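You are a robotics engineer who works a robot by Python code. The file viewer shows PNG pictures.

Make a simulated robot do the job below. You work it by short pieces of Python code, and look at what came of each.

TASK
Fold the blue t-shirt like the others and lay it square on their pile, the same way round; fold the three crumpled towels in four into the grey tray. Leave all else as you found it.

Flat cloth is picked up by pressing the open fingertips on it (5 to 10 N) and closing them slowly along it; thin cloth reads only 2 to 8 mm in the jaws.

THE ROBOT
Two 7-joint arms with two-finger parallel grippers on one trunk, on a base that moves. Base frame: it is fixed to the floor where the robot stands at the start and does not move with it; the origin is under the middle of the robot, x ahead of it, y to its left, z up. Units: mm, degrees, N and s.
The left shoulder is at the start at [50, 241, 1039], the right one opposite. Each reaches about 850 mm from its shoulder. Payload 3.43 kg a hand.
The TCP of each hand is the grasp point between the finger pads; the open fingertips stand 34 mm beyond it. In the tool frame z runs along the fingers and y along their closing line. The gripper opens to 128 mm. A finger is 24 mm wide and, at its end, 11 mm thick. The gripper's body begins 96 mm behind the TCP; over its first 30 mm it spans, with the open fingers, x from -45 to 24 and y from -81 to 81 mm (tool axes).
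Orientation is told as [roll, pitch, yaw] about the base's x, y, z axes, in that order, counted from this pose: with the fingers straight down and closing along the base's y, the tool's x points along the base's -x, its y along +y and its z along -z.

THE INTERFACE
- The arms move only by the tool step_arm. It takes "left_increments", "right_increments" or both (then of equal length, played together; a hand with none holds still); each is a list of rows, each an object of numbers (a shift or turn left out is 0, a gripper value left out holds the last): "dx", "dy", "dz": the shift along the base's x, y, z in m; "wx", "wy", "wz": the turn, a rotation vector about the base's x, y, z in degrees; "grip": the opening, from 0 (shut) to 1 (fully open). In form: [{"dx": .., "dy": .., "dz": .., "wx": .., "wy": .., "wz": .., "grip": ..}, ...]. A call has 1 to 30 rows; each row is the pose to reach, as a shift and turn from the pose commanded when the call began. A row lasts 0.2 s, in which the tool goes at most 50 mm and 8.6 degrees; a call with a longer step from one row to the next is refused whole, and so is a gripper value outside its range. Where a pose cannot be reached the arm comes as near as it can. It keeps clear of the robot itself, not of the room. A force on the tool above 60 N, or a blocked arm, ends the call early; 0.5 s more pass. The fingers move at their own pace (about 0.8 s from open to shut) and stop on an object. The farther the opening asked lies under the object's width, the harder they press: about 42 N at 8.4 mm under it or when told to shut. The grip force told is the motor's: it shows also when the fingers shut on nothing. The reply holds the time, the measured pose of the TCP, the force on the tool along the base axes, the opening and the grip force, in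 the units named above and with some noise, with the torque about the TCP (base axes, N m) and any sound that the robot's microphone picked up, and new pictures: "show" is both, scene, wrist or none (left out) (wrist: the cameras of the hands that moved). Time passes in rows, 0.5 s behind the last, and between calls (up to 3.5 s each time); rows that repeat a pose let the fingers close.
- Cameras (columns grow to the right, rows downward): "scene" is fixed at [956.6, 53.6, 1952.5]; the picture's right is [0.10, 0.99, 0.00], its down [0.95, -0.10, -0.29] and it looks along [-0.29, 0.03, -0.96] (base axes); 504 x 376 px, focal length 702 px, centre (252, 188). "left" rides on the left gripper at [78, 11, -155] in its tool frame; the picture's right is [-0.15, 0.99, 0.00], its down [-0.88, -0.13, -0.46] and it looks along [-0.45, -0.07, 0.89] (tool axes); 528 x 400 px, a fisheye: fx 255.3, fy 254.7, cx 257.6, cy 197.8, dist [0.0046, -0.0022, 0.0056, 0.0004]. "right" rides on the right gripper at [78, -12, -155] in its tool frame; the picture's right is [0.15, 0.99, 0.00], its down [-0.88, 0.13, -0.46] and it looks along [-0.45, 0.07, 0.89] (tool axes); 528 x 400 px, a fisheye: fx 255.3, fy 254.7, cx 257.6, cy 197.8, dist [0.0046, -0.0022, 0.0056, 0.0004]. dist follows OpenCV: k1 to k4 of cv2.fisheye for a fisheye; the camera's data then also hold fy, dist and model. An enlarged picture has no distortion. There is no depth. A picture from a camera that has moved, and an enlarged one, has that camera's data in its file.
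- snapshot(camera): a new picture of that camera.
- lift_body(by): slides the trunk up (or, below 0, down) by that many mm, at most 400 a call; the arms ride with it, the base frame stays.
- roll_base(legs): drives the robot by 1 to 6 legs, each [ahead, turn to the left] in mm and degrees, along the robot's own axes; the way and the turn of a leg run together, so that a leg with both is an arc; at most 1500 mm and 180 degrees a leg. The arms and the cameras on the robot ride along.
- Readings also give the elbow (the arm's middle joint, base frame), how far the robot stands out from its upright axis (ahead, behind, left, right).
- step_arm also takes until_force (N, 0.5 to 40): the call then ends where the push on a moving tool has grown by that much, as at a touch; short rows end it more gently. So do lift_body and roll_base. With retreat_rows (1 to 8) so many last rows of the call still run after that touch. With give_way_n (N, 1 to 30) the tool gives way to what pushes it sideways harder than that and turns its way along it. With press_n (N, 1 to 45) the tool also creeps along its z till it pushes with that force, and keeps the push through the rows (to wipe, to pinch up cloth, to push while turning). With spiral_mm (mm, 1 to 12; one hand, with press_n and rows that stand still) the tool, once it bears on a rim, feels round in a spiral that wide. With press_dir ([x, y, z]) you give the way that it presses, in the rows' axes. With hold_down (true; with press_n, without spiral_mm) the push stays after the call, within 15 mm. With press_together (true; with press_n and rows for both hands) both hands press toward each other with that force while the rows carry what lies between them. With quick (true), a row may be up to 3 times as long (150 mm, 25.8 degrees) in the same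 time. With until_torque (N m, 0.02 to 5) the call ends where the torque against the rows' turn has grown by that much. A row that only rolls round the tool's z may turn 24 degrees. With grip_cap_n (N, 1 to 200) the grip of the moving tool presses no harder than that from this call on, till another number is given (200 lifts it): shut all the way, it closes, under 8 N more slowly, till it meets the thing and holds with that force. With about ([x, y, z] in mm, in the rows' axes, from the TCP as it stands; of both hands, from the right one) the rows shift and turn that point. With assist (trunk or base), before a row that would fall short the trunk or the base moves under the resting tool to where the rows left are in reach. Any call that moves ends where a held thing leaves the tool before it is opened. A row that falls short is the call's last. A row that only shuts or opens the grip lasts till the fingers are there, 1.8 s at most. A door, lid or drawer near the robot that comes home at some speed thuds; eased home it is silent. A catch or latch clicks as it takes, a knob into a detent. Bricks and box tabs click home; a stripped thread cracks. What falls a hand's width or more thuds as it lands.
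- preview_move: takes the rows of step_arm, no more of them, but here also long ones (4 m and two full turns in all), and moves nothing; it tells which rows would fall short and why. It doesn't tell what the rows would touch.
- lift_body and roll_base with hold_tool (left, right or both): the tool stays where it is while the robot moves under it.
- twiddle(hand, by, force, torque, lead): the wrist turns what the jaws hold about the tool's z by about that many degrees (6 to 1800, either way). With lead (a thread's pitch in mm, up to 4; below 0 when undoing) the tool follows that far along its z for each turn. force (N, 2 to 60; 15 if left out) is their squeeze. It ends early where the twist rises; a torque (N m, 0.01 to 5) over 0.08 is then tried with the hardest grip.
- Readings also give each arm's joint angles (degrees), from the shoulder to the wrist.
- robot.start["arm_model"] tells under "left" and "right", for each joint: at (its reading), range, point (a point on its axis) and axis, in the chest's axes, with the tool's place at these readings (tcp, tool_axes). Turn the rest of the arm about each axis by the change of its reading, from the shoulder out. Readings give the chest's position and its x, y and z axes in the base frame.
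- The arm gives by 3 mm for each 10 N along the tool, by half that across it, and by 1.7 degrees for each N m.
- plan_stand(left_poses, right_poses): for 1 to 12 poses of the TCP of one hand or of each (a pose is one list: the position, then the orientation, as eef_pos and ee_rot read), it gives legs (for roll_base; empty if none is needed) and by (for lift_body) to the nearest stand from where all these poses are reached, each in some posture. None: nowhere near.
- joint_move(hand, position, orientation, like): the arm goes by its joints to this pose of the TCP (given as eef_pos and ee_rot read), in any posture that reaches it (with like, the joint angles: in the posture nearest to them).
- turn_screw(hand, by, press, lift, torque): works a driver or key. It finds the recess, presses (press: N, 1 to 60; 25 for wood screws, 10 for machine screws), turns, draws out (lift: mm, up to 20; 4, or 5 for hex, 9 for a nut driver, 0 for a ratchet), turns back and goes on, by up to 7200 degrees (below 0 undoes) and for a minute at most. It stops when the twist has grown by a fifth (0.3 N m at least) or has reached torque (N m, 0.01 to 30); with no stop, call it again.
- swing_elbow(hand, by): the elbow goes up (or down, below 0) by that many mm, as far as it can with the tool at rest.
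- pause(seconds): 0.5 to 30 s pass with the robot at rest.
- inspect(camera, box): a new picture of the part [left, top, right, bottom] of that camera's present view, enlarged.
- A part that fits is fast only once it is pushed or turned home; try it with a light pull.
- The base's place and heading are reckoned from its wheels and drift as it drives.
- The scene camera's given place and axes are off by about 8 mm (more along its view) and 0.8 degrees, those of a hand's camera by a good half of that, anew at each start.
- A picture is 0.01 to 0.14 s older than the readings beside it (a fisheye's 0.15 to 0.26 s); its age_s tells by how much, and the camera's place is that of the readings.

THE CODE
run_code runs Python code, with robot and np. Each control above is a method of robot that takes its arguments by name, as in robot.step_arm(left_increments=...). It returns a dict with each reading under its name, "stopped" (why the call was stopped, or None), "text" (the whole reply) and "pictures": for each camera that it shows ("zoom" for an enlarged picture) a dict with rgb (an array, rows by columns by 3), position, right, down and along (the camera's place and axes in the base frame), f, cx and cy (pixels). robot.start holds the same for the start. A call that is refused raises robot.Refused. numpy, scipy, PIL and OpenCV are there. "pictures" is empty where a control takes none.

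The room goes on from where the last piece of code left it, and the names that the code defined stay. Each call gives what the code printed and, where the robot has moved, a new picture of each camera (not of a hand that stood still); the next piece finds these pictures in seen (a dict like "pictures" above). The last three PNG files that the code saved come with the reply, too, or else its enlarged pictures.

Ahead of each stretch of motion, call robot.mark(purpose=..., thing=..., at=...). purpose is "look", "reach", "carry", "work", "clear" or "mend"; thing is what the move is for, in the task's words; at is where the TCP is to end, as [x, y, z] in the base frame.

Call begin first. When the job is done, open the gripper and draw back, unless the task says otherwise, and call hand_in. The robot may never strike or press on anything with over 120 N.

Request:
begin()

```text
The code runs in /workdir/runs/start0.
time: 0.0
left_eef_pos: [510.8, 287.2, 997.2]
left_ee_rot: [0.0, 0.0, 0.0]
left_wrist_force: [0.0, 0.0, 0.0]
left_wrist_torque: [0.0, 0.0, 0.0]
left_gripper_width: 128.0
left_grasp_force: 0.1
left_joint angles: [127.1, 40.9, -113.5, 77.1, -64.0, 98.2, -147.6]
left_elbow: [251.0, 430.0, 1181.0]
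right_eef_pos: [428.4, -102.6, 982.0]
right_ee_rot: [0.1, 0.0, 0.0]
right_wrist_force: [0.0, 0.0, 0.0]
right_wrist_torque: [0.0, 0.0, 0.0]
right_gripper_width: 128.0
right_grasp_force: 0.0
right_joint angles: [118.0, 28.4, -93.6, 95.3, -64.4, 97.3, -112.2]
right_elbow: [300.0, -371.0, 1171.0]
trunk travel left (down, up): [-211.0, 190.0]
robot x, y, heading: [0.2, -0.9, -0.1]
stands out: [560.0, 280.0, 500.0, 430.0]
chest position: [-0.0, -0.0, 1039.3]
chest axes: [[1.0, 0.0, 0.0], [0.0, 1.0, 0.0], [0.0, 0.0, 1.0]]
at 0 s; pictures: scene, right, left
```

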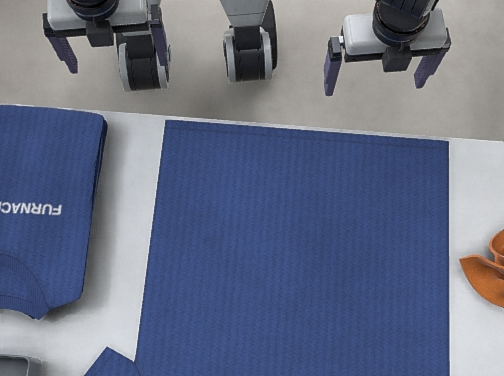

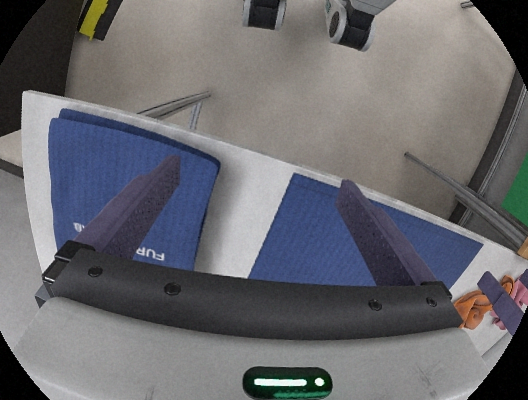

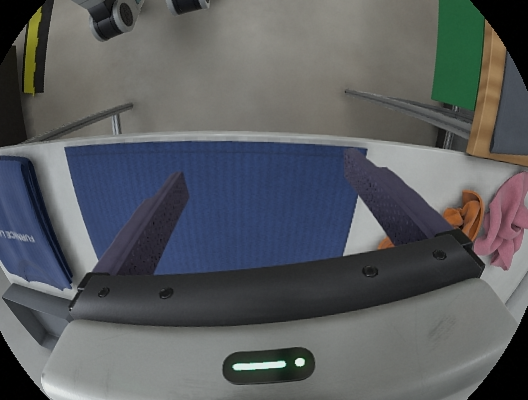

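```python
import numpy as np, json
s=robot.start
for k,v in s.items():
    if k=='pictures':
        for c,p in v.items():
            print(c,{kk:(vv.shape if kk=='rgb' else vv) for kk,vv in p.items()})
    else: print(k,v)
from PIL import Image
for c in ['scene','left','right']:
    im=Image.fromarray(s['pictures'][c]['rgb']); im.resize((im.width*2,im.height*2),Image.LANCZOS).save(f'{c}0.png')
```

```text
stopped None
text time: 0.0
left_eef_pos: [510.8, 287.2, 997.2]
left_ee_rot: [0.0, 0.0, 0.0]
left_wrist_force: [0.0, 0.0, 0.0]
left_wrist_torque: [0.0, 0.0, 0.0]
left_gripper_width: 128.0
left_grasp_force: 0.1
left_joint angles: [127.1, 40.9, -113.5, 77.1, -64.0, 98.2, -147.6]
left_elbow: [251.0, 430.0, 1181.0]
right_eef_pos: [428.4, -102.6, 982.0]
right_ee_rot: [0.1, 0.0, 0.0]
right_wrist_force: [0.0, 0.0, 0.0]
right_wrist_torque: [0.0, 0.0, 0.0]
right_gripper_width: 128.0
right_grasp_force: 0.0
right_joint angles: [118.0, 28.4, -93.6, 95.3, -64.4, 97.3, -112.2]
right_elbow: [300.0, -371.0, 1171.0]
trunk travel left (down, up): [-211.0, 190.0]
robot x, y, heading: [0.2, -0.9, -0.1]
stands out: [560.0, 280.0, 500.0, 430.0]
chest position: [-0.0, -0.0, 1039.3]
chest axes: [[1.0, 0.0, 0.0], [0.0, 1.0, 0.0], [0.0, 0.0, 1.0]]
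time 0.0
left_eef_pos [510.8, 287.2, 997.2]
left_ee_rot [0.0, 0.0, 0.0]
left_wrist_force [0.0, 0.0, 0.0]
left_wrist_torque [0.0, 0.0, 0.0]
left_gripper_width 128.0
left_grasp_force 0.1
left_joint angles [127.1, 40.9, -113.5, 77.1, -64.0, 98.2, -147.6]
left_elbow [251.0, 430.0, 1181.0]
right_eef_pos [428.4, -102.6, 982.0]
right_ee_rot [0.1, 0.0, 0.0]
right_wrist_force [0.0, 0.0, 0.0]
right_wrist_torque [0.0, 0.0, 0.0]
right_gripper_width 128.0
right_grasp_force 0.0
right_joint angles [118.0, 28.4, -93.6, 95.3, -64.4, 97.3, -112.2]
right_elbow [300.0, -371.0, 1171.0]
trunk travel left (down, up) [-211.0, 190.0]
robot x, y, heading [0.2, -0.9, -0.1]
stands out [560.0, 280.0, 500.0, 430.0]
chest position [-0.0, -0.0, 1039.3]
chest axes [[1.0, 0.0, 0.0], [0.0, 1.0, 0.0], [0.0, 0.0, 1.0]]
scene {'position': array([ 956.6,   53.6, 1952.5]), 'right': array([0.1006, 0.9949, 0.    ]), 'down': array([ 0.9532, -0.0964, -0.2865]), 'along': array([-0.2851,  0.0288, -0.9581]), 'f': 701.6, 'cx': 252.0, 'cy': 188.0, 'age_s': 0.023, 'rgb': (376, 504, 3)}
right {'position': array([ 351.7, -114.2, 1137.9]), 'right': array([-0.1465,  0.9892,  0.0016]), 'down': array([0.8797, 0.1295, 0.4576]), 'along': array([ 0.4524,  0.0685, -0.8891]), 'f': 255.3, 'cx': 257.6, 'cy': 197.8, 'fy': 254.7, 'dist': array([ 0.0046, -0.0022,  0.0056,  0.0004]), 'model': 'fisheye', 'age_s': 0.194, 'rgb': (400, 528, 3)}
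left {'position': array([ 433.8,  298.5, 1153. ]), 'right': array([ 1.463e-01,  9.893e-01, -2.000e-04]), 'down': array([ 0.8793, -0.1299,  0.4582]), 'along': array([ 0.4532, -0.0672, -0.8888]), 'f': 255.3, 'cx': 257.6, 'cy': 197.8, 'fy': 254.7, 'dist': array([ 0.0046, -0.0022,  0.0056,  0.0004]), 'model': 'fisheye', 'age_s': 0.19, 'rgb': (400, 528, 3)}
arm_model {'left': {'at': [127.07, 40.91, -113.52, 77.15, -63.98, 98.23, -147.61], 'range': [[-66.0, 170.0], [-23.0, 147.0], [-147.0, 147.0], [2.0, 144.0], [-164.0, 164.0], [-115.0, 115.0], [-172.0, 172.0]], 'point': [[50.0, 176.7, 0.0], [50.0, 241.1, 0.0], [106.1, 302.0, 42.4], [251.3, 430.3, 142.1], [340.1, 395.3, 164.6], [510.6, 287.1, 193.9], [510.7, 287.1, 138.9]], 'axis': [[0.0, -1.0, 0.0], [-0.6027, 0.0, 0.7979], [-0.6031, -0.6548, -0.4555], [0.3441, 0.3016, -0.8892], [-0.8358, 0.53, -0.1437], [0.5355, 0.8446, 0.0004], [-0.0007, 0.0, 1.0]], 'slides': [False, False, False, False, False, False, False], 'tcp': [510.8, 287.1, -42.1], 'tool_axes': [[-1.0, -0.0002, -0.0007], [-0.0002, 1.0, 0.0], [0.0007, 0.0, -1.0]]}, 'right': {'at': [118.0, 28.35, -93.57, 95.26, -64.44, 97.28, -112.18], 'range': [[-66.0, 170.0], [-23.0, 147.0], [-147.0, 147.0], [2.0, 144.0], [-164.0, 164.0], [-115.0, 115.0], [-172.0, 172.0]], 'point': [[50.0, -176.8, 0.0], [50.0, -241.2, 0.0], [122.3, -285.3, 38.4], [299.8, -370.8, 131.4], [352.1, -290.5, 152.4], [428.5, -103.2, 178.7], [428.5, -103.0, 123.7]], 'axis': [[0.0, -1.0, 0.0], [0.4695, 0.0, -0.8829], [0.777, -0.4749, 0.4132], [-0.4425, 0.0548, 0.8951], [0.3745, 0.9182, 0.129], [-0.926, 0.3775, 0.0012], [-0.0002, 0.0026, -1.0]], 'slides': [False, False, False, False, False, False, False], 'tcp': [428.4, -102.6, -57.3], 'tool_axes': [[-1.0, 0.0, 0.0002], [0.0, 1.0, 0.0026], [-0.0002, 0.0026, -1.0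]]}}
at 0 s; pictures: scene0.png, left0.png, right0.png
```

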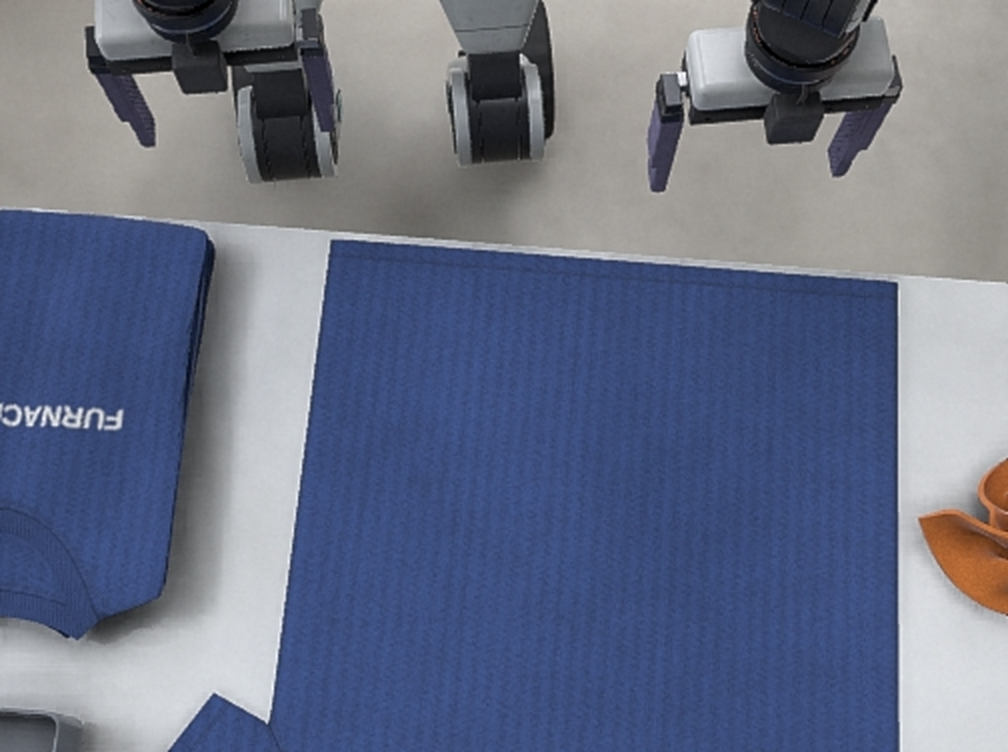

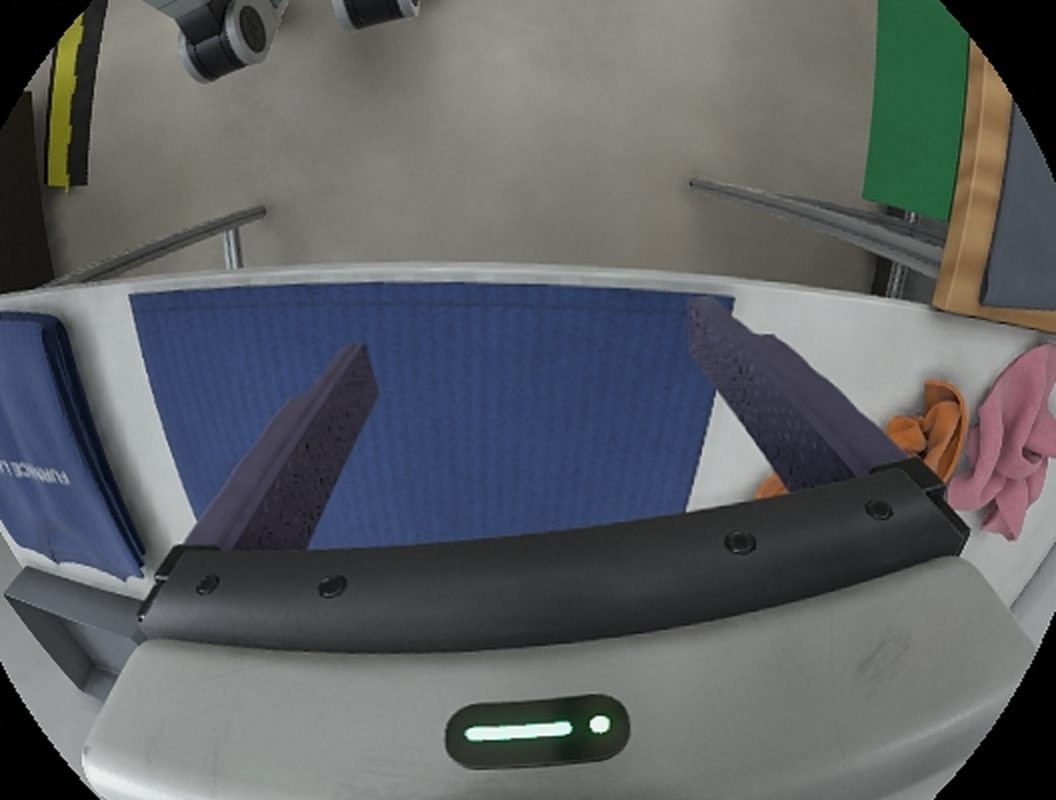

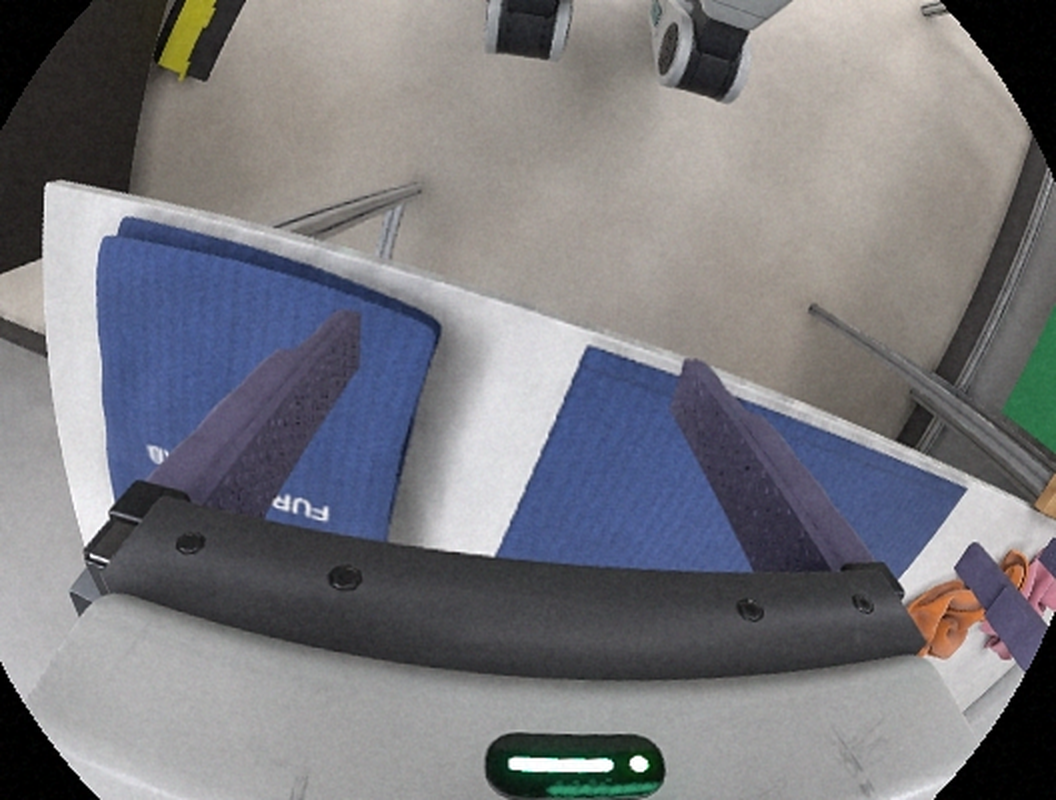

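```python
import cv2
from scipy.spatial.transform import Rotation as Rot
def ray(p,u,v):
    if p.get('model')=='fisheye':
        K=np.array([[p['f'],0,p['cx']],[0,p['fy'],p['cy']],[0,0,1.]])
        xd=(u-p['cx'])/p['f']; yd=(v-p['cy'])/p['fy']; rd=np.hypot(xd,yd); th=rd; k=p['dist']
        for i in range(20):
            th=th-(th*(1+k[0]*th**2+k[1]*th**4+k[2]*th**6+k[3]*th**8)-rd)/(1+3*k[0]*th**2+5*k[1]*th**4+7*k[2]*th**6+9*k[3]*th**8)
        s=np.sin(th)/max(rd,1e-9); d=np.array([xd*s,yd*s,np.cos(th)])
    else:
        d=np.array([(u-p['cx'])/p['f'],(v-p['cy'])/p.get('fy',p['f']),1.])
    w=d[0]*np.array(p['right'])+d[1]*np.array(p['down'])+d[2]*np.array(p['along'])
    return np.array(p['position'],float),w/np.linalg.norm(w)
def proj(p,X):
    X=np.asarray(X,float); D=X-np.array(p['position'])
    x=D@np.array(p['right']);y=D@np.array(p['down']);z=D@np.array(p['along'])
    if p.get('model')=='fisheye':
        r=np.hypot(x,y); th=np.arctan2(r,z);k=p['dist']
        td=th*(1+k[0]*th**2+k[1]*th**4+k[2]*th**6+k[3]*th**8)
        return np.stack([p['cx']+p['f']*td*x/np.maximum(r,1e-9),p['cy']+p['fy']*td*y/np.maximum(r,1e-9)],-1)
    z=np.maximum(z,1e-6)
    return np.stack([p['cx']+p['f']*x/z,p['cy']+p.get('fy',p['f'])*y/z],-1)
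def onz(p,u,v,z):
    o,d=ray(p,u,v); return o+d*(z-o[2])/d[2]
def tri(obs):
    A=np.zeros((3,3));b=np.zeros(3);R=[ray(*o) for o in obs]
    for o,d in R:
        M=np.eye(3)-np.outer(d,d);A+=M;b+=M@o
    X=np.linalg.solve(A,b)
    return X,[round(float(np.linalg.norm(np.cross(X-o,d))),1) for o,d in R]
def ortho(p,z,x0,x1,y0,y1,sc=1.0,grid=100,name=None,pts=()):
    # picture: up = +x (away from robot), right = -y
    H=int((x1-x0)*sc);W=int((y1-y0)*sc)
    xs=x1-(np.arange(H)+.5)/sc; ys=y1-(np.arange(W)+.5)/sc
    X=np.stack([np.repeat(xs[:,None],W,1),np.repeat(ys[None],H,0),np.full((H,W),z)],-1)
    uv=proj(p,X).astype(np.float32)
    im=cv2.remap(np.ascontiguousarray(p['rgb']),uv[...,0],uv[...,1],cv2.INTER_CUBIC)
    if grid:
        ov=im.copy()
        for x in range(int(np.ceil(x0/grid))*grid,int(x1)+1,grid):
            r=int((x1-x)*sc); cv2.line(ov,(0,r),(W,r),(255,255,0),1); cv2.putText(im,str(x),(2,r-2),0,0.45,(255,0,0),1);cv2.putText(ov,str(x),(2,r-2),0,0.45,(255,0,0),1)
        for y in range(int(np.ceil(y0/grid))*grid,int(y1)+1,grid):
            c=int((y1-y)*sc); cv2.line(ov,(c,0),(c,H),(255,255,0),1); cv2.putText(im,str(y),(c+2,12),0,0.45,(255,0,0),1);cv2.putText(ov,str(y),(c+2,12),0,0.45,(255,0,0),1)
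        im=cv2.addWeighted(im,0.65,ov,0.35,0)
    for q in pts:
        cv2.circle(im,(int((y1-q[1])*sc),int((x1-q[0])*sc)),4,(0,255,0),1)
    if name: Image.fromarray(im).save(name)
    return im
P0=s['pictures']
print(tri([(P0['scene'],165.5,120),(P0['left'],65,147.5),(P0['right'],294,173.5)]))
print(tri([(P0['scene'],449,141.5),(P0['left'],367,148.5),(P0['right'],483,245)]))
print(tri([(P0['left'],65,147.5),(P0['right'],294,173.5)]))
print(tri([(P0['left'],367,148.5),(P0['right'],483,245)]))
```

```text
(array([472.4042425 , -46.44130359, 801.67124082]), [4.9, 5.6, 5.2])
(array([560.53016634, 442.82645736, 806.81260232]), [7.1, 8.4, 5.6])
(array([470.88631481, -42.70001176, 804.87916464]), [4.3, 4.3])
(array([556.82917608, 442.51635838, 811.63556897]), [6.0, 6.0])
at 0 s; pictures: none, as the robot has not moved
```

```python
ortho(P0['scene'],800,300,1200,-500,700,0.8,name='a.png')
ortho(P0['left'],800,200,1500,-800,1400,0.5,name='b.png')
ortho(P0['right'],800,200,1500,-800,1400,0.5,name='c.png');
```

```text
at 0 s; pictures: a.png, b.png, c.png
```

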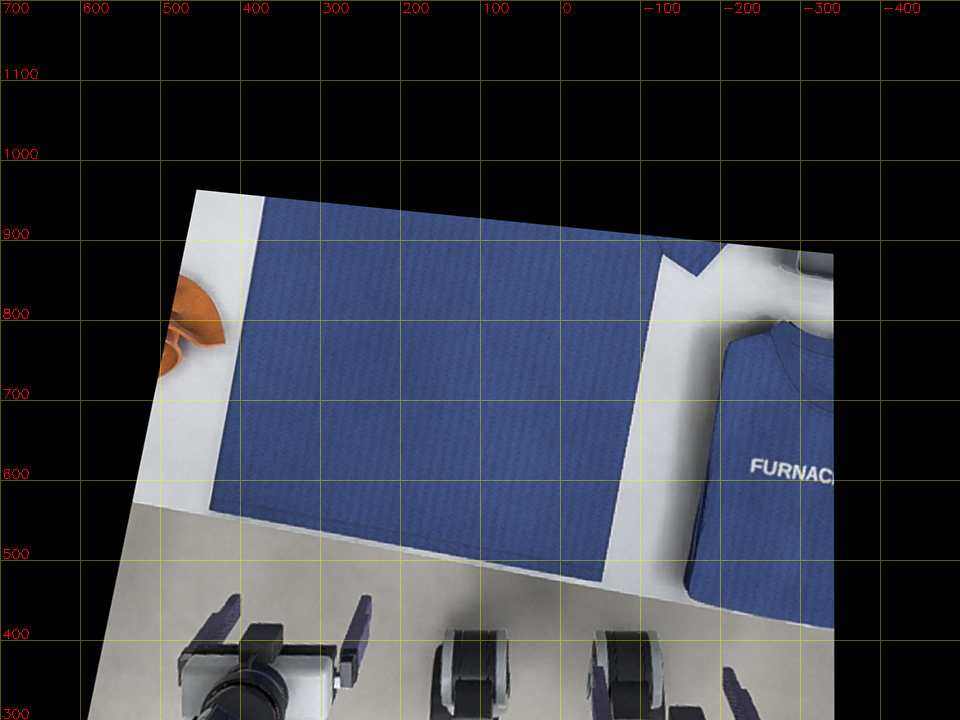

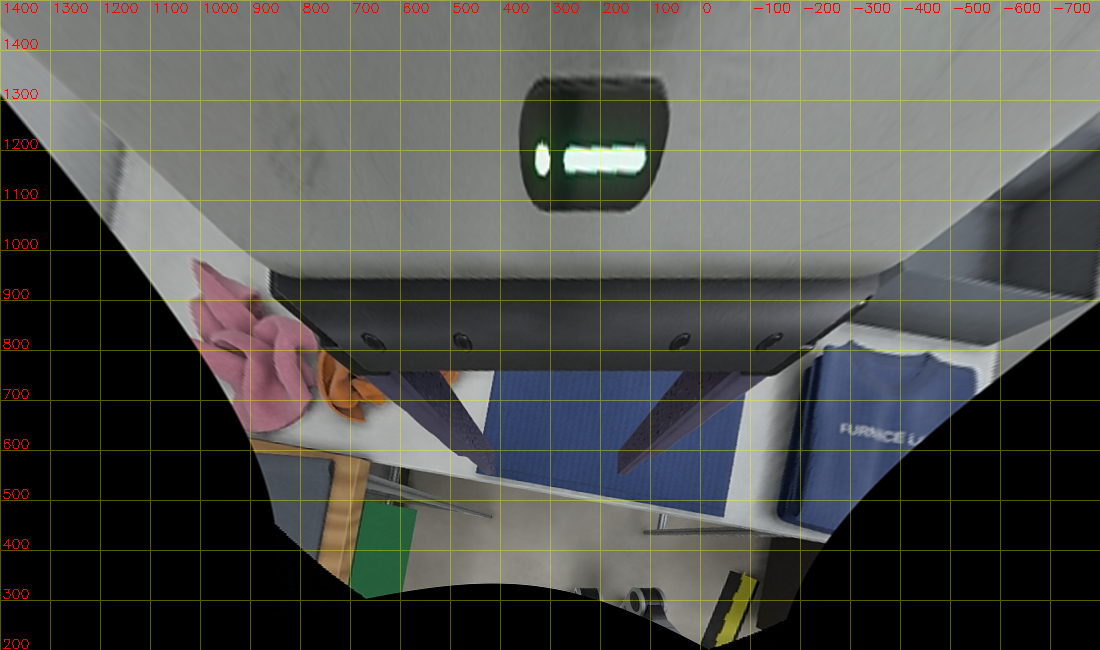

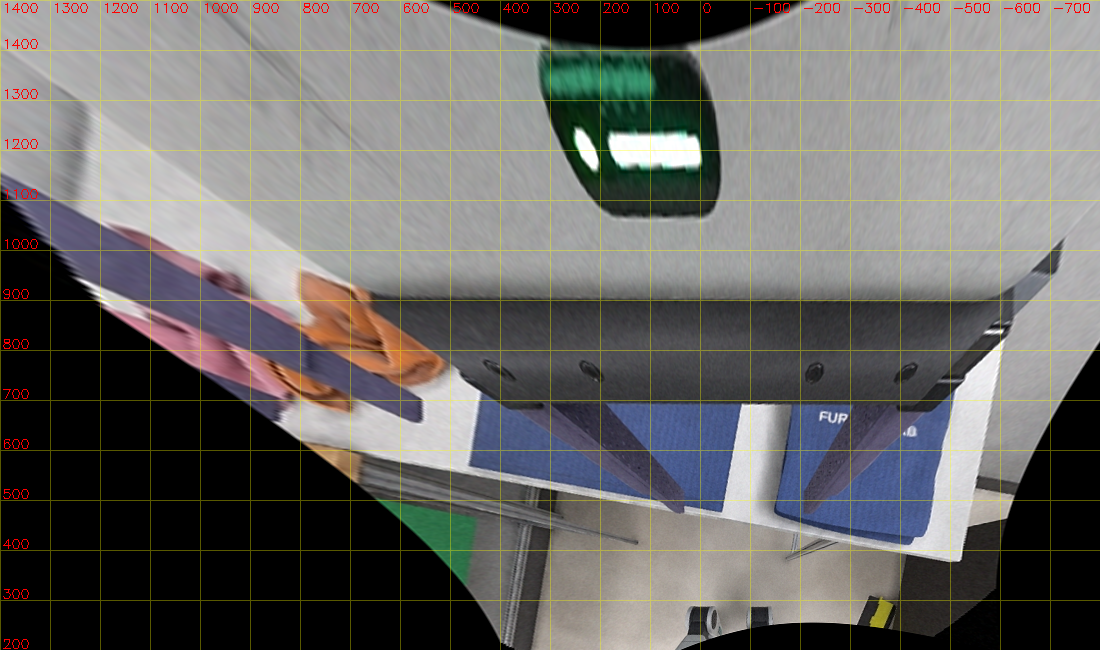

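```python
R0=np.diag([-1.,1,-1])
def rot_of(e): return Rot.from_euler('xyz',e,degrees=True)
ST={}
def upd(r):
    for k,v in r.items():
        if k not in('pictures','text'): ST[k]=v
    return r
upd(s)
def pos(h): return np.array(ST[h+'_eef_pos'],float)
def ori(h): return rot_of(ST[h+'_ee_rot'])
def rowof(d,w,g=None):
    r={'dx':float(d[0])/1000,'dy':float(d[1])/1000,'dz':float(d[2])/1000,'wx':float(w[0]),'wy':float(w[1]),'wz':float(w[2])}
    if g is not None: r['grip']=float(g)
    return r
def target_row(h,p,R):
    return rowof(np.array(p)-pos(h),(R*ori(h).inv()).as_rotvec(degrees=True))
r=robot.preview_move(left_increments=[target_row('left',[540,330,1280],rot_of([0,-22,-5]))],right_increments=[target_row('right',[500,-120,1280],rot_of([0,-22,-15]))])
print(r['text'])
print(onz(P0['scene'],145,90,0),onz(P0['scene'],250,81,0))
print(tri([(P0['scene'],145,90),(P0['left'],113,36),(P0['right'],264,29)]))
z=robot.inspect(camera='scene',box=[0,90,150,340])
z=robot.inspect(camera='left',box=[0,140,130,360])
z=robot.inspect(camera='left',box=[380,0,528,300])
```

```text
left hand would fall short: row 1 (row 1: joint 6, 7 at its end (1 is at the shoulder); short by 43.0 mm and 3.0 degrees; the last pose is in reach with the trunk moved by 100.0 mm; with assist the robot looks for a place from which the rows are in reach)
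[  34.48496539 -179.20227915    0.        ] [ 36.8175705  140.43213195   0.        ]
(array([ 204.47397153, -125.04209093,  380.96750248]), [12.8, 12.3, 9.5])
at 0 s; pictures: scene, 003_zoom.png, 004_zoom.png, 005_zoom.png
```

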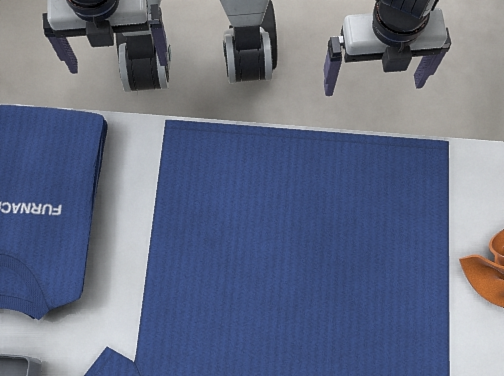

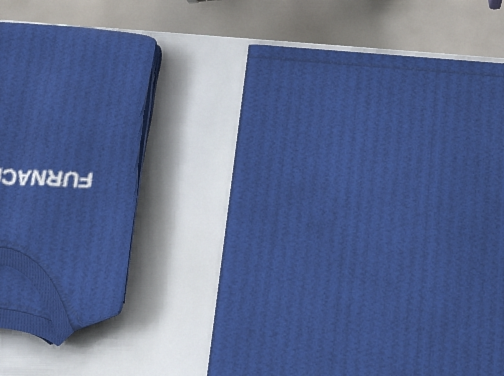

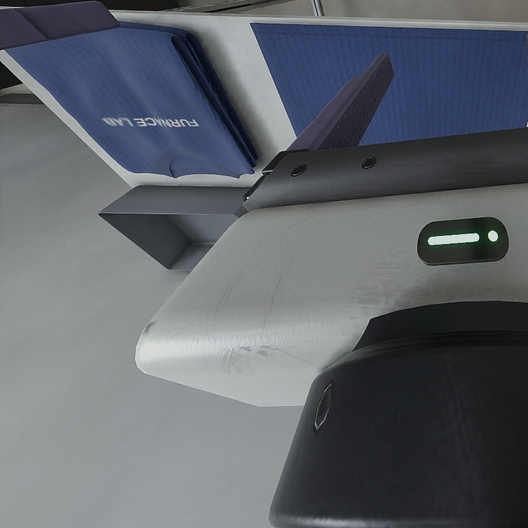

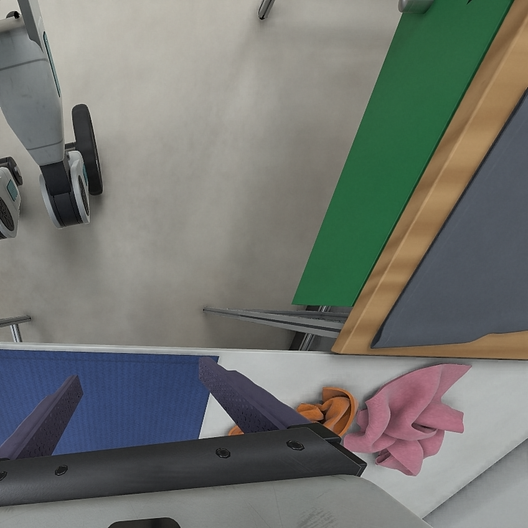

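```python
AM=s['arm_model']
def fk(h,q,full=False):
    m=AM[h]; R=np.eye(3); t=np.zeros(3); pts=[]
    for i in range(7):
        a=np.array(m['axis'][i]);a=a/np.linalg.norm(a);p=np.array(m['point'][i])
        pts.append(R@p+t)
        Ri=Rot.from_rotvec(a*np.radians(q[i]-m['at'][i])).as_matrix()
        t=R@(p-Ri@p)+t; R=R@Ri
    tcp=R@np.array(m['tcp'])+t; T=R@np.array(m['tool_axes']).T
    return (tcp,T,pts) if full else (tcp,T)
print(fk('left',AM['left']['at']))
for (lp,le,rp,re) in [([540,330,1230],[0,-30,-5],[500,-120,1230],[0,-30,-15]),([560,330,1260],[0,-35,5],[520,-120,1260],[0,-35,-15]),([560,330,1200],[0,-30,5],[520,-120,1200],[0,-30,-15])]:
    r=robot.preview_move(left_increments=[target_row('left',lp,rot_of(le))],right_increments=[target_row('right',rp,rot_of(re))])
    print(r['text'], r.keys())
print(rot_of([0,-30,0]).apply([0,0,-1]))
```

```text
(array([510.8, 287.1, -42.1]), array([[-1.e+00, -2.e-04,  7.e-04],
       [-2.e-04,  1.e+00,  0.e+00],
       [-7.e-04,  0.e+00, -1.e+00]]))
every row is in reach dict_keys(['stopped', 'text', 'every row is in reach', 'pictures'])
every row is in reach dict_keys(['stopped', 'text', 'every row is in reach', 'pictures'])
every row is in reach dict_keys(['stopped', 'text', 'every row is in reach', 'pictures'])
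[ 0.5        0.        -0.8660254]
at 0 s; pictures: scene
```

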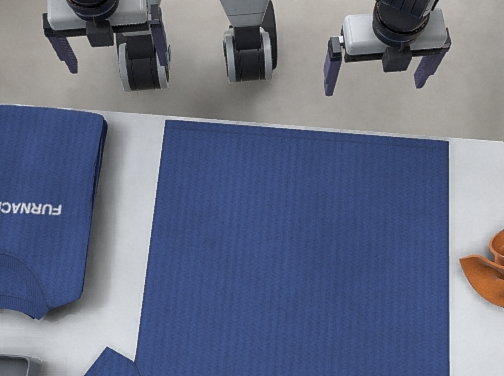

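```python
from scipy.spatial.transform import Slerp
from scipy.interpolate import PchipInterpolator
def brief(r):
    out=[]
    for k in ['time','stopped','left_eef_pos','left_ee_rot','left_wrist_force','left_gripper_width','right_eef_pos','right_ee_rot','right_wrist_force','right_gripper_width']:
        if k in r and r[k] is not None: out.append(f'{k}={r[k]}')
    for k in r:
        if k not in s and k not in ('pictures','text','stopped'): out.append(f'{k}={r[k]}')
    print(' | '.join(out))
def build(h,wps,ts,n,ease=True):
    # wps: list of (pos, Rot or None, grip or None); ts: times 0..1 for each waypoint
    p0=pos(h);R0_=ori(h);g0=ST[h+'_gripper_width']/128
    P=[p0];W=[np.zeros(3)];G=[GRIP[h]]
    for w in wps:
        P.append(P[-1] if w[0] is None else np.array(w[0],float))
        W.append(W[-1] if w[1] is None else (w[1]*R0_.inv()).as_rotvec(degrees=True))
        G.append(G[-1] if (len(w)<3 or w[2] is None) else w[2])
    T=np.r_[0,ts]
    u=np.arange(1,n+1)/n
    if ease:
        a=min(0.25,2.5/n); v=1/(1-a)
        u=np.where(u<a,v*u*u/(2*a),np.where(u>1-a,1-v*(1-u)**2/(2*a),v*(u-a/2)))
    f=(lambda Y: PchipInterpolator(T,np.array(Y),axis=0)(u))
    PP=f(P);WW=f(W);GG=np.clip(np.interp(u,T,G),0,1)
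    useg=any(len(w)>2 and w[2] is not None for w in wps)
    return [rowof(PP[i]-p0,WW[i],GG[i] if useg else None) for i in range(n)]
def maxstep(rows):
    P=np.array([[0,0,0]]+[[r['dx'],r['dy'],r['dz']] for r in rows])*1000
    R=Rot.from_rotvec([[0,0,0]]+[[r['wx'],r['wy'],r['wz']] for r in rows],degrees=True)
    return np.linalg.norm(np.diff(P,axis=0),axis=1).max(), np.degrees((R[1:]*R[:-1].inv()).magnitude()).max()
GRIP={'left':1.0,'right':1.0}
def plan(left=None,right=None,v=38,w=7.0,ts=None,n=None,ease=True):
    H={h:x for h,x in (('left',left),('right',right)) if x}
    m=len(next(iter(H.values())))
    if ts is None:
        seg=np.zeros(m)
        for h,wps in H.items():
            p=pos(h);R=ori(h)
            for i,x in enumerate(wps):
                q=p if x[0] is None else np.array(x[0],float); S=R if x[1] is None else x[1]
                seg[i]=max(seg[i],np.linalg.norm(q-p)/v,np.degrees((S*R.inv()).magnitude())/w,0.3); p=q;R=S
        ts=np.cumsum(seg)/seg.sum()
    N=n or 2
    while True:
        rows={h:build(h,wps,ts,N,ease) for h,wps in H.items()}
        ms=[maxstep(r) for r in rows.values()]
        if n or all(a<=min(v*1.15,49) and b<=min(w*1.15,8.4) for a,b in ms): break
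        N+=1
    return rows
def preview(rows):
    N=len(next(iter(rows.values()))); idx=list(range(N)) if N<=30 else list(np.linspace(0,N-1,30).round().astype(int))
    r=robot.preview_move(**{h+'_increments':[x[i] for i in idx] for h,x in rows.items()}); return r['text']
def rebase(rows,i0):
    b=rows[i0-1]; Rb=Rot.from_rotvec([b['wx'],b['wy'],b['wz']],degrees=True); out=[]
    for r in rows[i0:]:
        R=Rot.from_rotvec([r['wx'],r['wy'],r['wz']],degrees=True)
        out.append(rowof([1000*(r[k]-b[k]) for k in('dx','dy','dz')],(R*Rb.inv()).as_rotvec(degrees=True),r.get('grip')))
    return out
def play(rows,**kw):
    while True:
        N=len(next(iter(rows.values())))
        k=N if N<=30 else int(np.ceil(N/np.ceil(N/30)))
        r=upd(robot.step_arm(**{h+'_increments':x[:k] for h,x in rows.items()},**kw))
        for h,x in rows.items():
            gs=[a['grip'] for a in x[:k] if 'grip' in a]
            if gs: GRIP[h]=gs[-1]
        brief(r)
        if k==N or r['stopped']: return r
        rows={h:rebase(x,k) for h,x in rows.items()}
def go(left=None,right=None,v=38,w=7.0,ts=None,n=None,ease=True,check=True,**kw):
    rows=plan(left,right,v,w,ts,n,ease)
    if check:
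        t=preview(rows)
        if 'every row is in reach' not in t:
            print('PREVIEW:',t); raise RuntimeError('not in reach')
    return play(rows,**kw)
def snap(c): return robot.snapshot(camera=c)['pictures'][c]
def big(p,name,k=2):
    im=Image.fromarray(p['rgb']); im.resize((int(im.width*k),int(im.height*k)),Image.LANCZOS).save(name)
robot.mark(purpose='look',thing='the t-shirt, its pile, the towels and the tray',at=[560,360,1250])
r=go(left=[([560,360,1250],rot_of([0,-30,8]))],right=[([520,-100,1250],rot_of([0,-30,-12]))])
L1=snap('left');R1=snap('right')
ortho(L1,803,300,1500,-700,1400,0.55,name='a.png')
ortho(R1,803,300,1500,-700,1400,0.55,name='b.png');
```

```text
time=2.4 | left_eef_pos=[559.6, 359.4, 1250.2] | left_ee_rot=[0.1, -29.8, 8.0] | left_wrist_force=[1.4, -0.6, 0.3] | left_gripper_width=128.0 | right_eef_pos=[519.8, -100.8, 1250.2] | right_ee_rot=[0.0, -29.9, -12.0] | right_wrist_force=[1.7, -1.3, -4.5] | right_gripper_width=128.0 | left joints allow a turn about the tool's z of=[10.0, -340.0] | right joints allow a turn about the tool's z of=[310.0, -40.0]
at 2 s; pictures: scene, right, left, a.png, b.png
```

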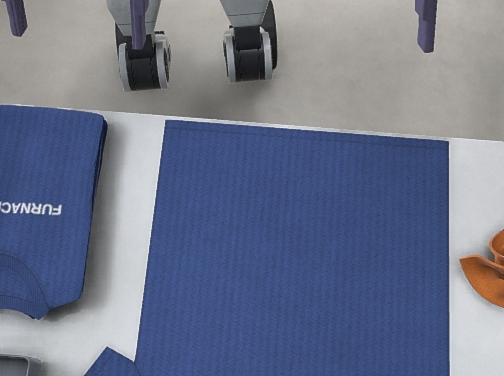

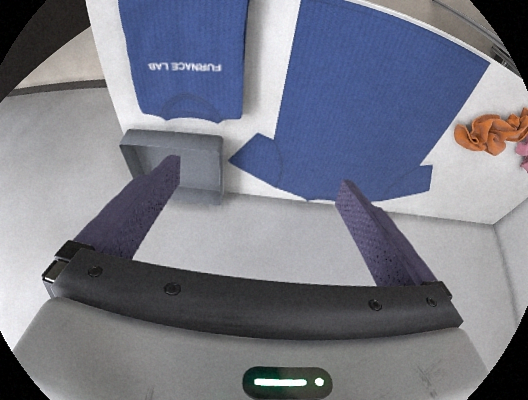

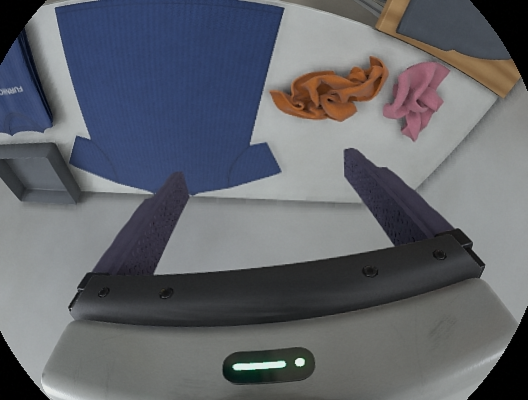

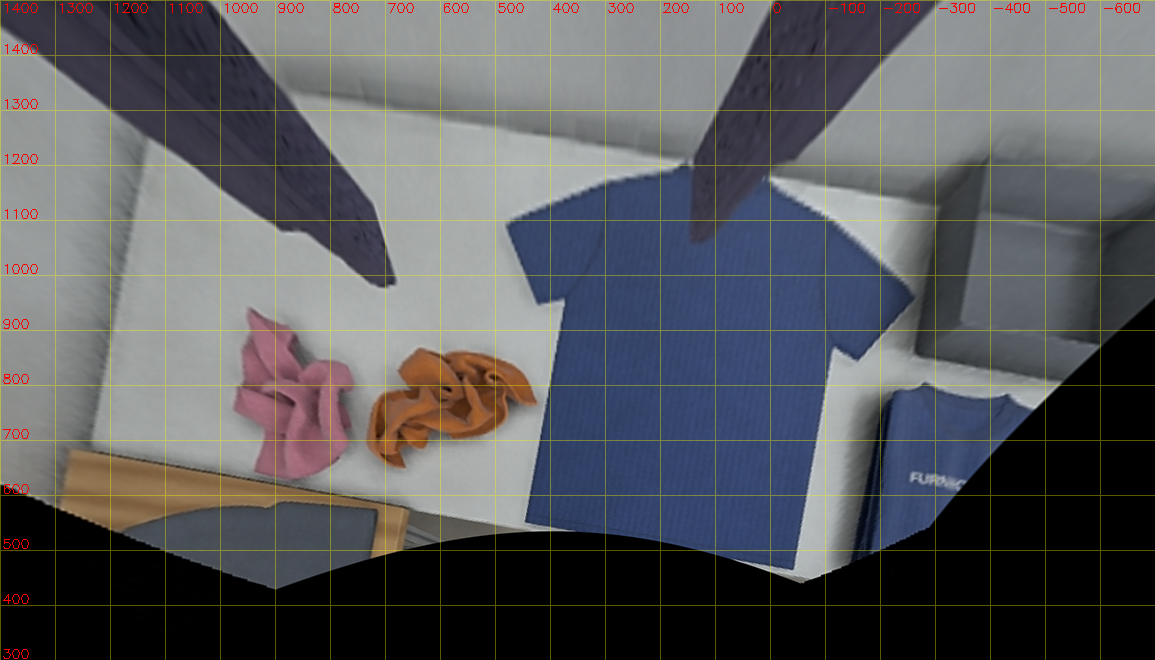

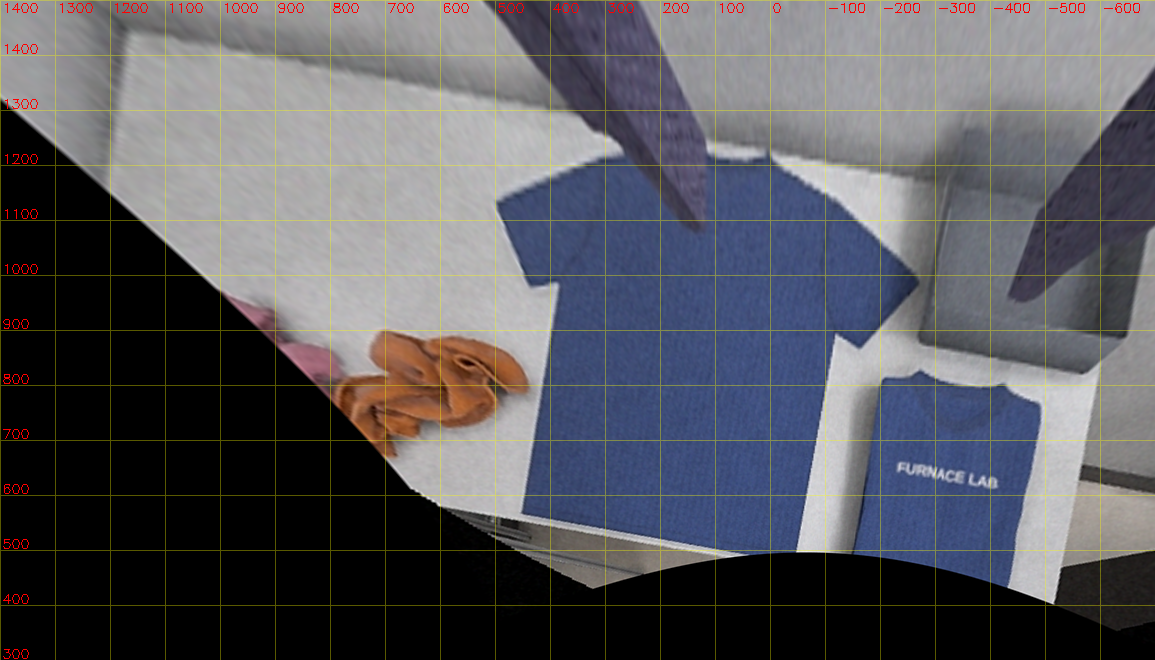

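```python
Z1=robot.inspect(camera='left',box=[265,40,395,140])['pictures']['zoom']
Z2=robot.inspect(camera='left',box=[360,40,480,150])['pictures']['zoom']
Z3=robot.inspect(camera='right',box=[100,30,270,210])['pictures']['zoom']
print({k:v for k,v in Z1.items() if k!='rgb'})
```

```text
{'position': array([ 415.6,  350.2, 1346.9]), 'right': array([-0.0138,  0.9972,  0.0735]), 'down': array([ 0.5489, -0.0539,  0.8342]), 'along': array([ 0.8357,  0.0518, -0.5466]), 'f': 787.9, 'cx': -23.3, 'cy': 672.1, 'age_s': 0.201}
at 2 s; pictures: 016_zoom.png, 017_zoom.png, 018_zoom.png
```

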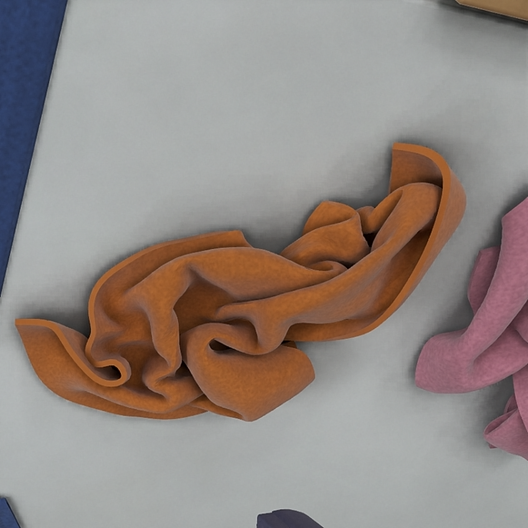

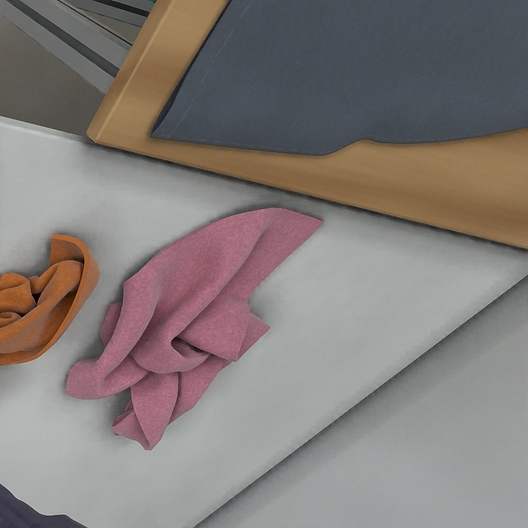

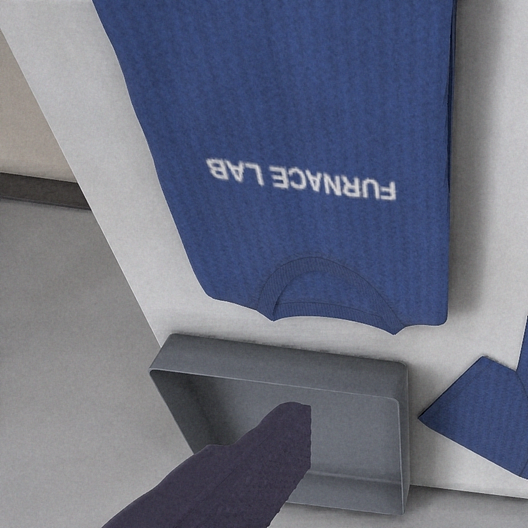

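```python
Z4=robot.inspect(camera='right',box=[225,90,440,215])['pictures']['zoom']
Z5=robot.inspect(camera='left',box=[0,20,110,210])['pictures']['zoom']
Z6=robot.inspect(camera='left',box=[60,60,290,215])['pictures']['zoom']
```

```text
at 2 s; pictures: 019_zoom.png, 020_zoom.png, 021_zoom.png
```

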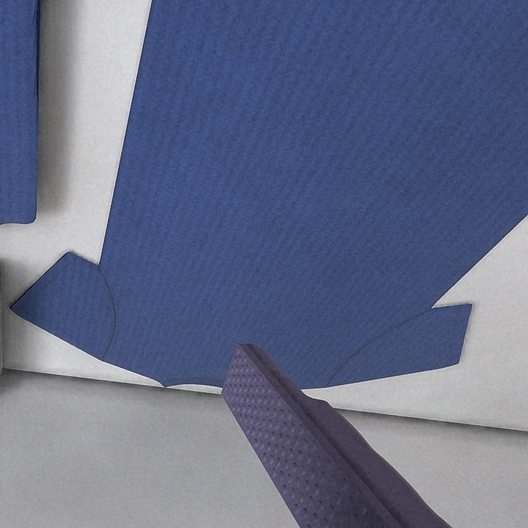

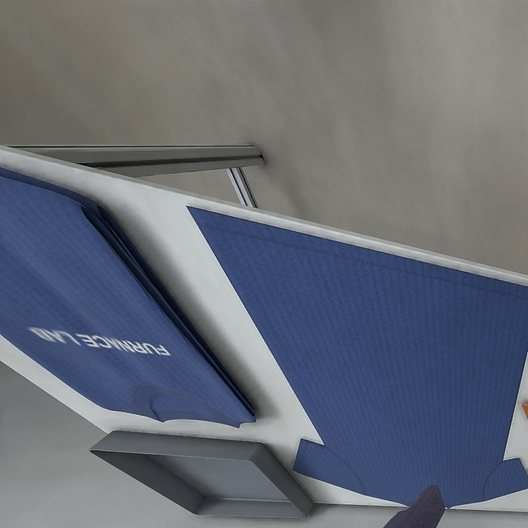

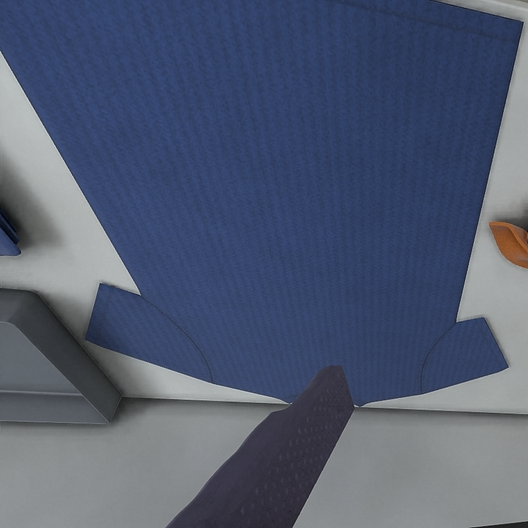

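```python
Z7=robot.inspect(camera='left',box=[268,55,348,135])['pictures']['zoom']
Z8=robot.inspect(camera='left',box=[320,40,400,120])['pictures']['zoom']
Z9=robot.inspect(camera='left',box=[375,55,460,145])['pictures']['zoom']
big(Z7,'a.png',1.8);big(Z8,'b.png',1.8);big(Z9,'c.png',1.8)
```

```text
at 2 s; pictures: a.png, b.png, c.png
```

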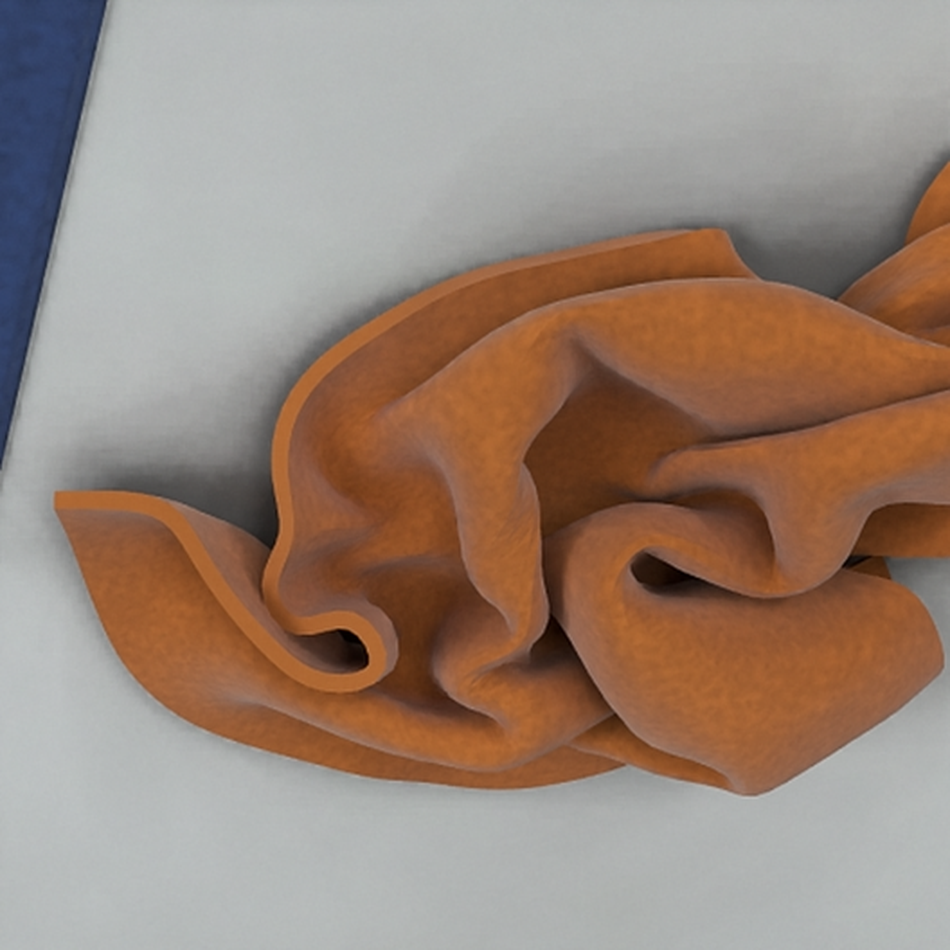

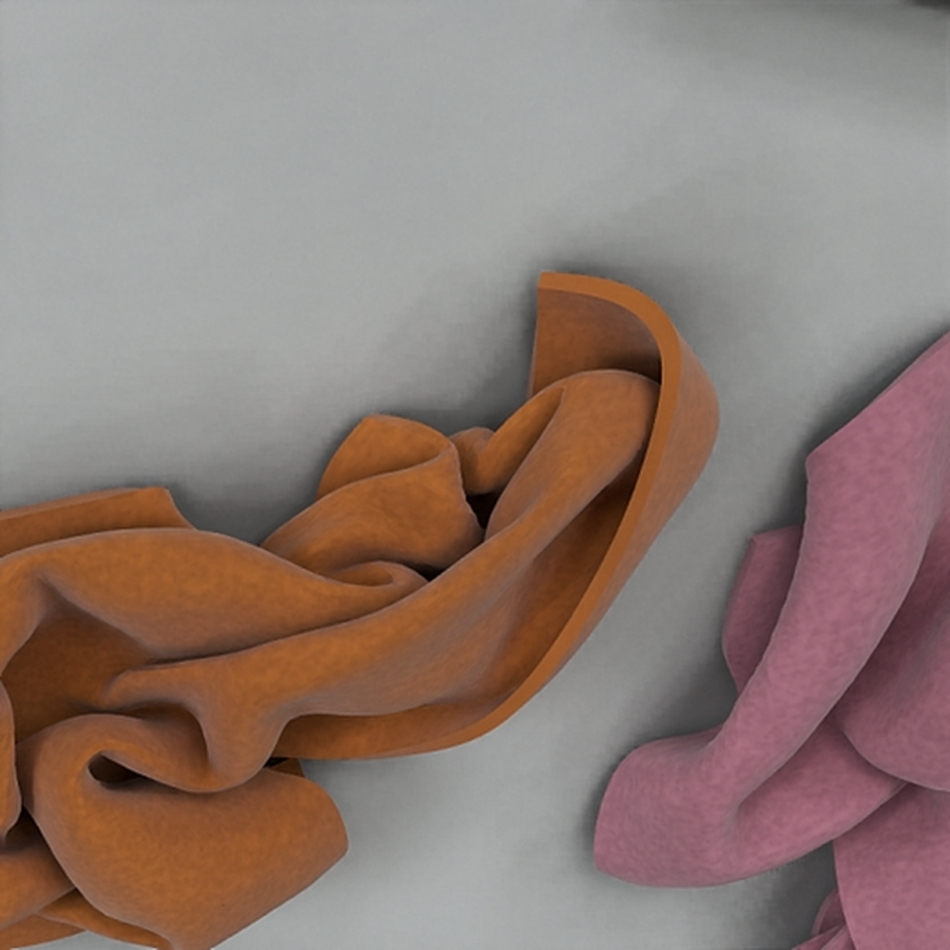

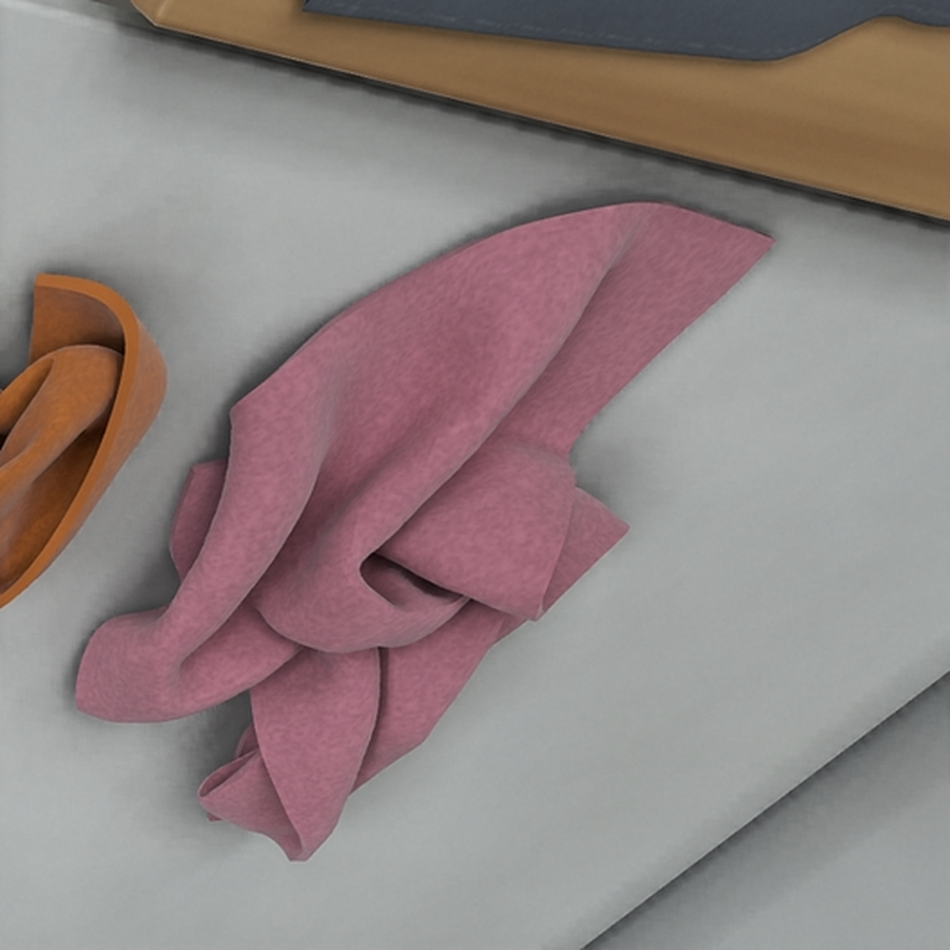

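```python
Za=robot.inspect(camera='left',box=[360,0,528,130])['pictures']['zoom']
Zb=robot.inspect(camera='right',box=[0,0,140,130])['pictures']['zoom']
Zc=robot.inspect(camera='right',box=[400,0,528,230])['pictures']['zoom']
```

```text
at 2 s; pictures: 025_zoom.png, 026_zoom.png, 027_zoom.png
```

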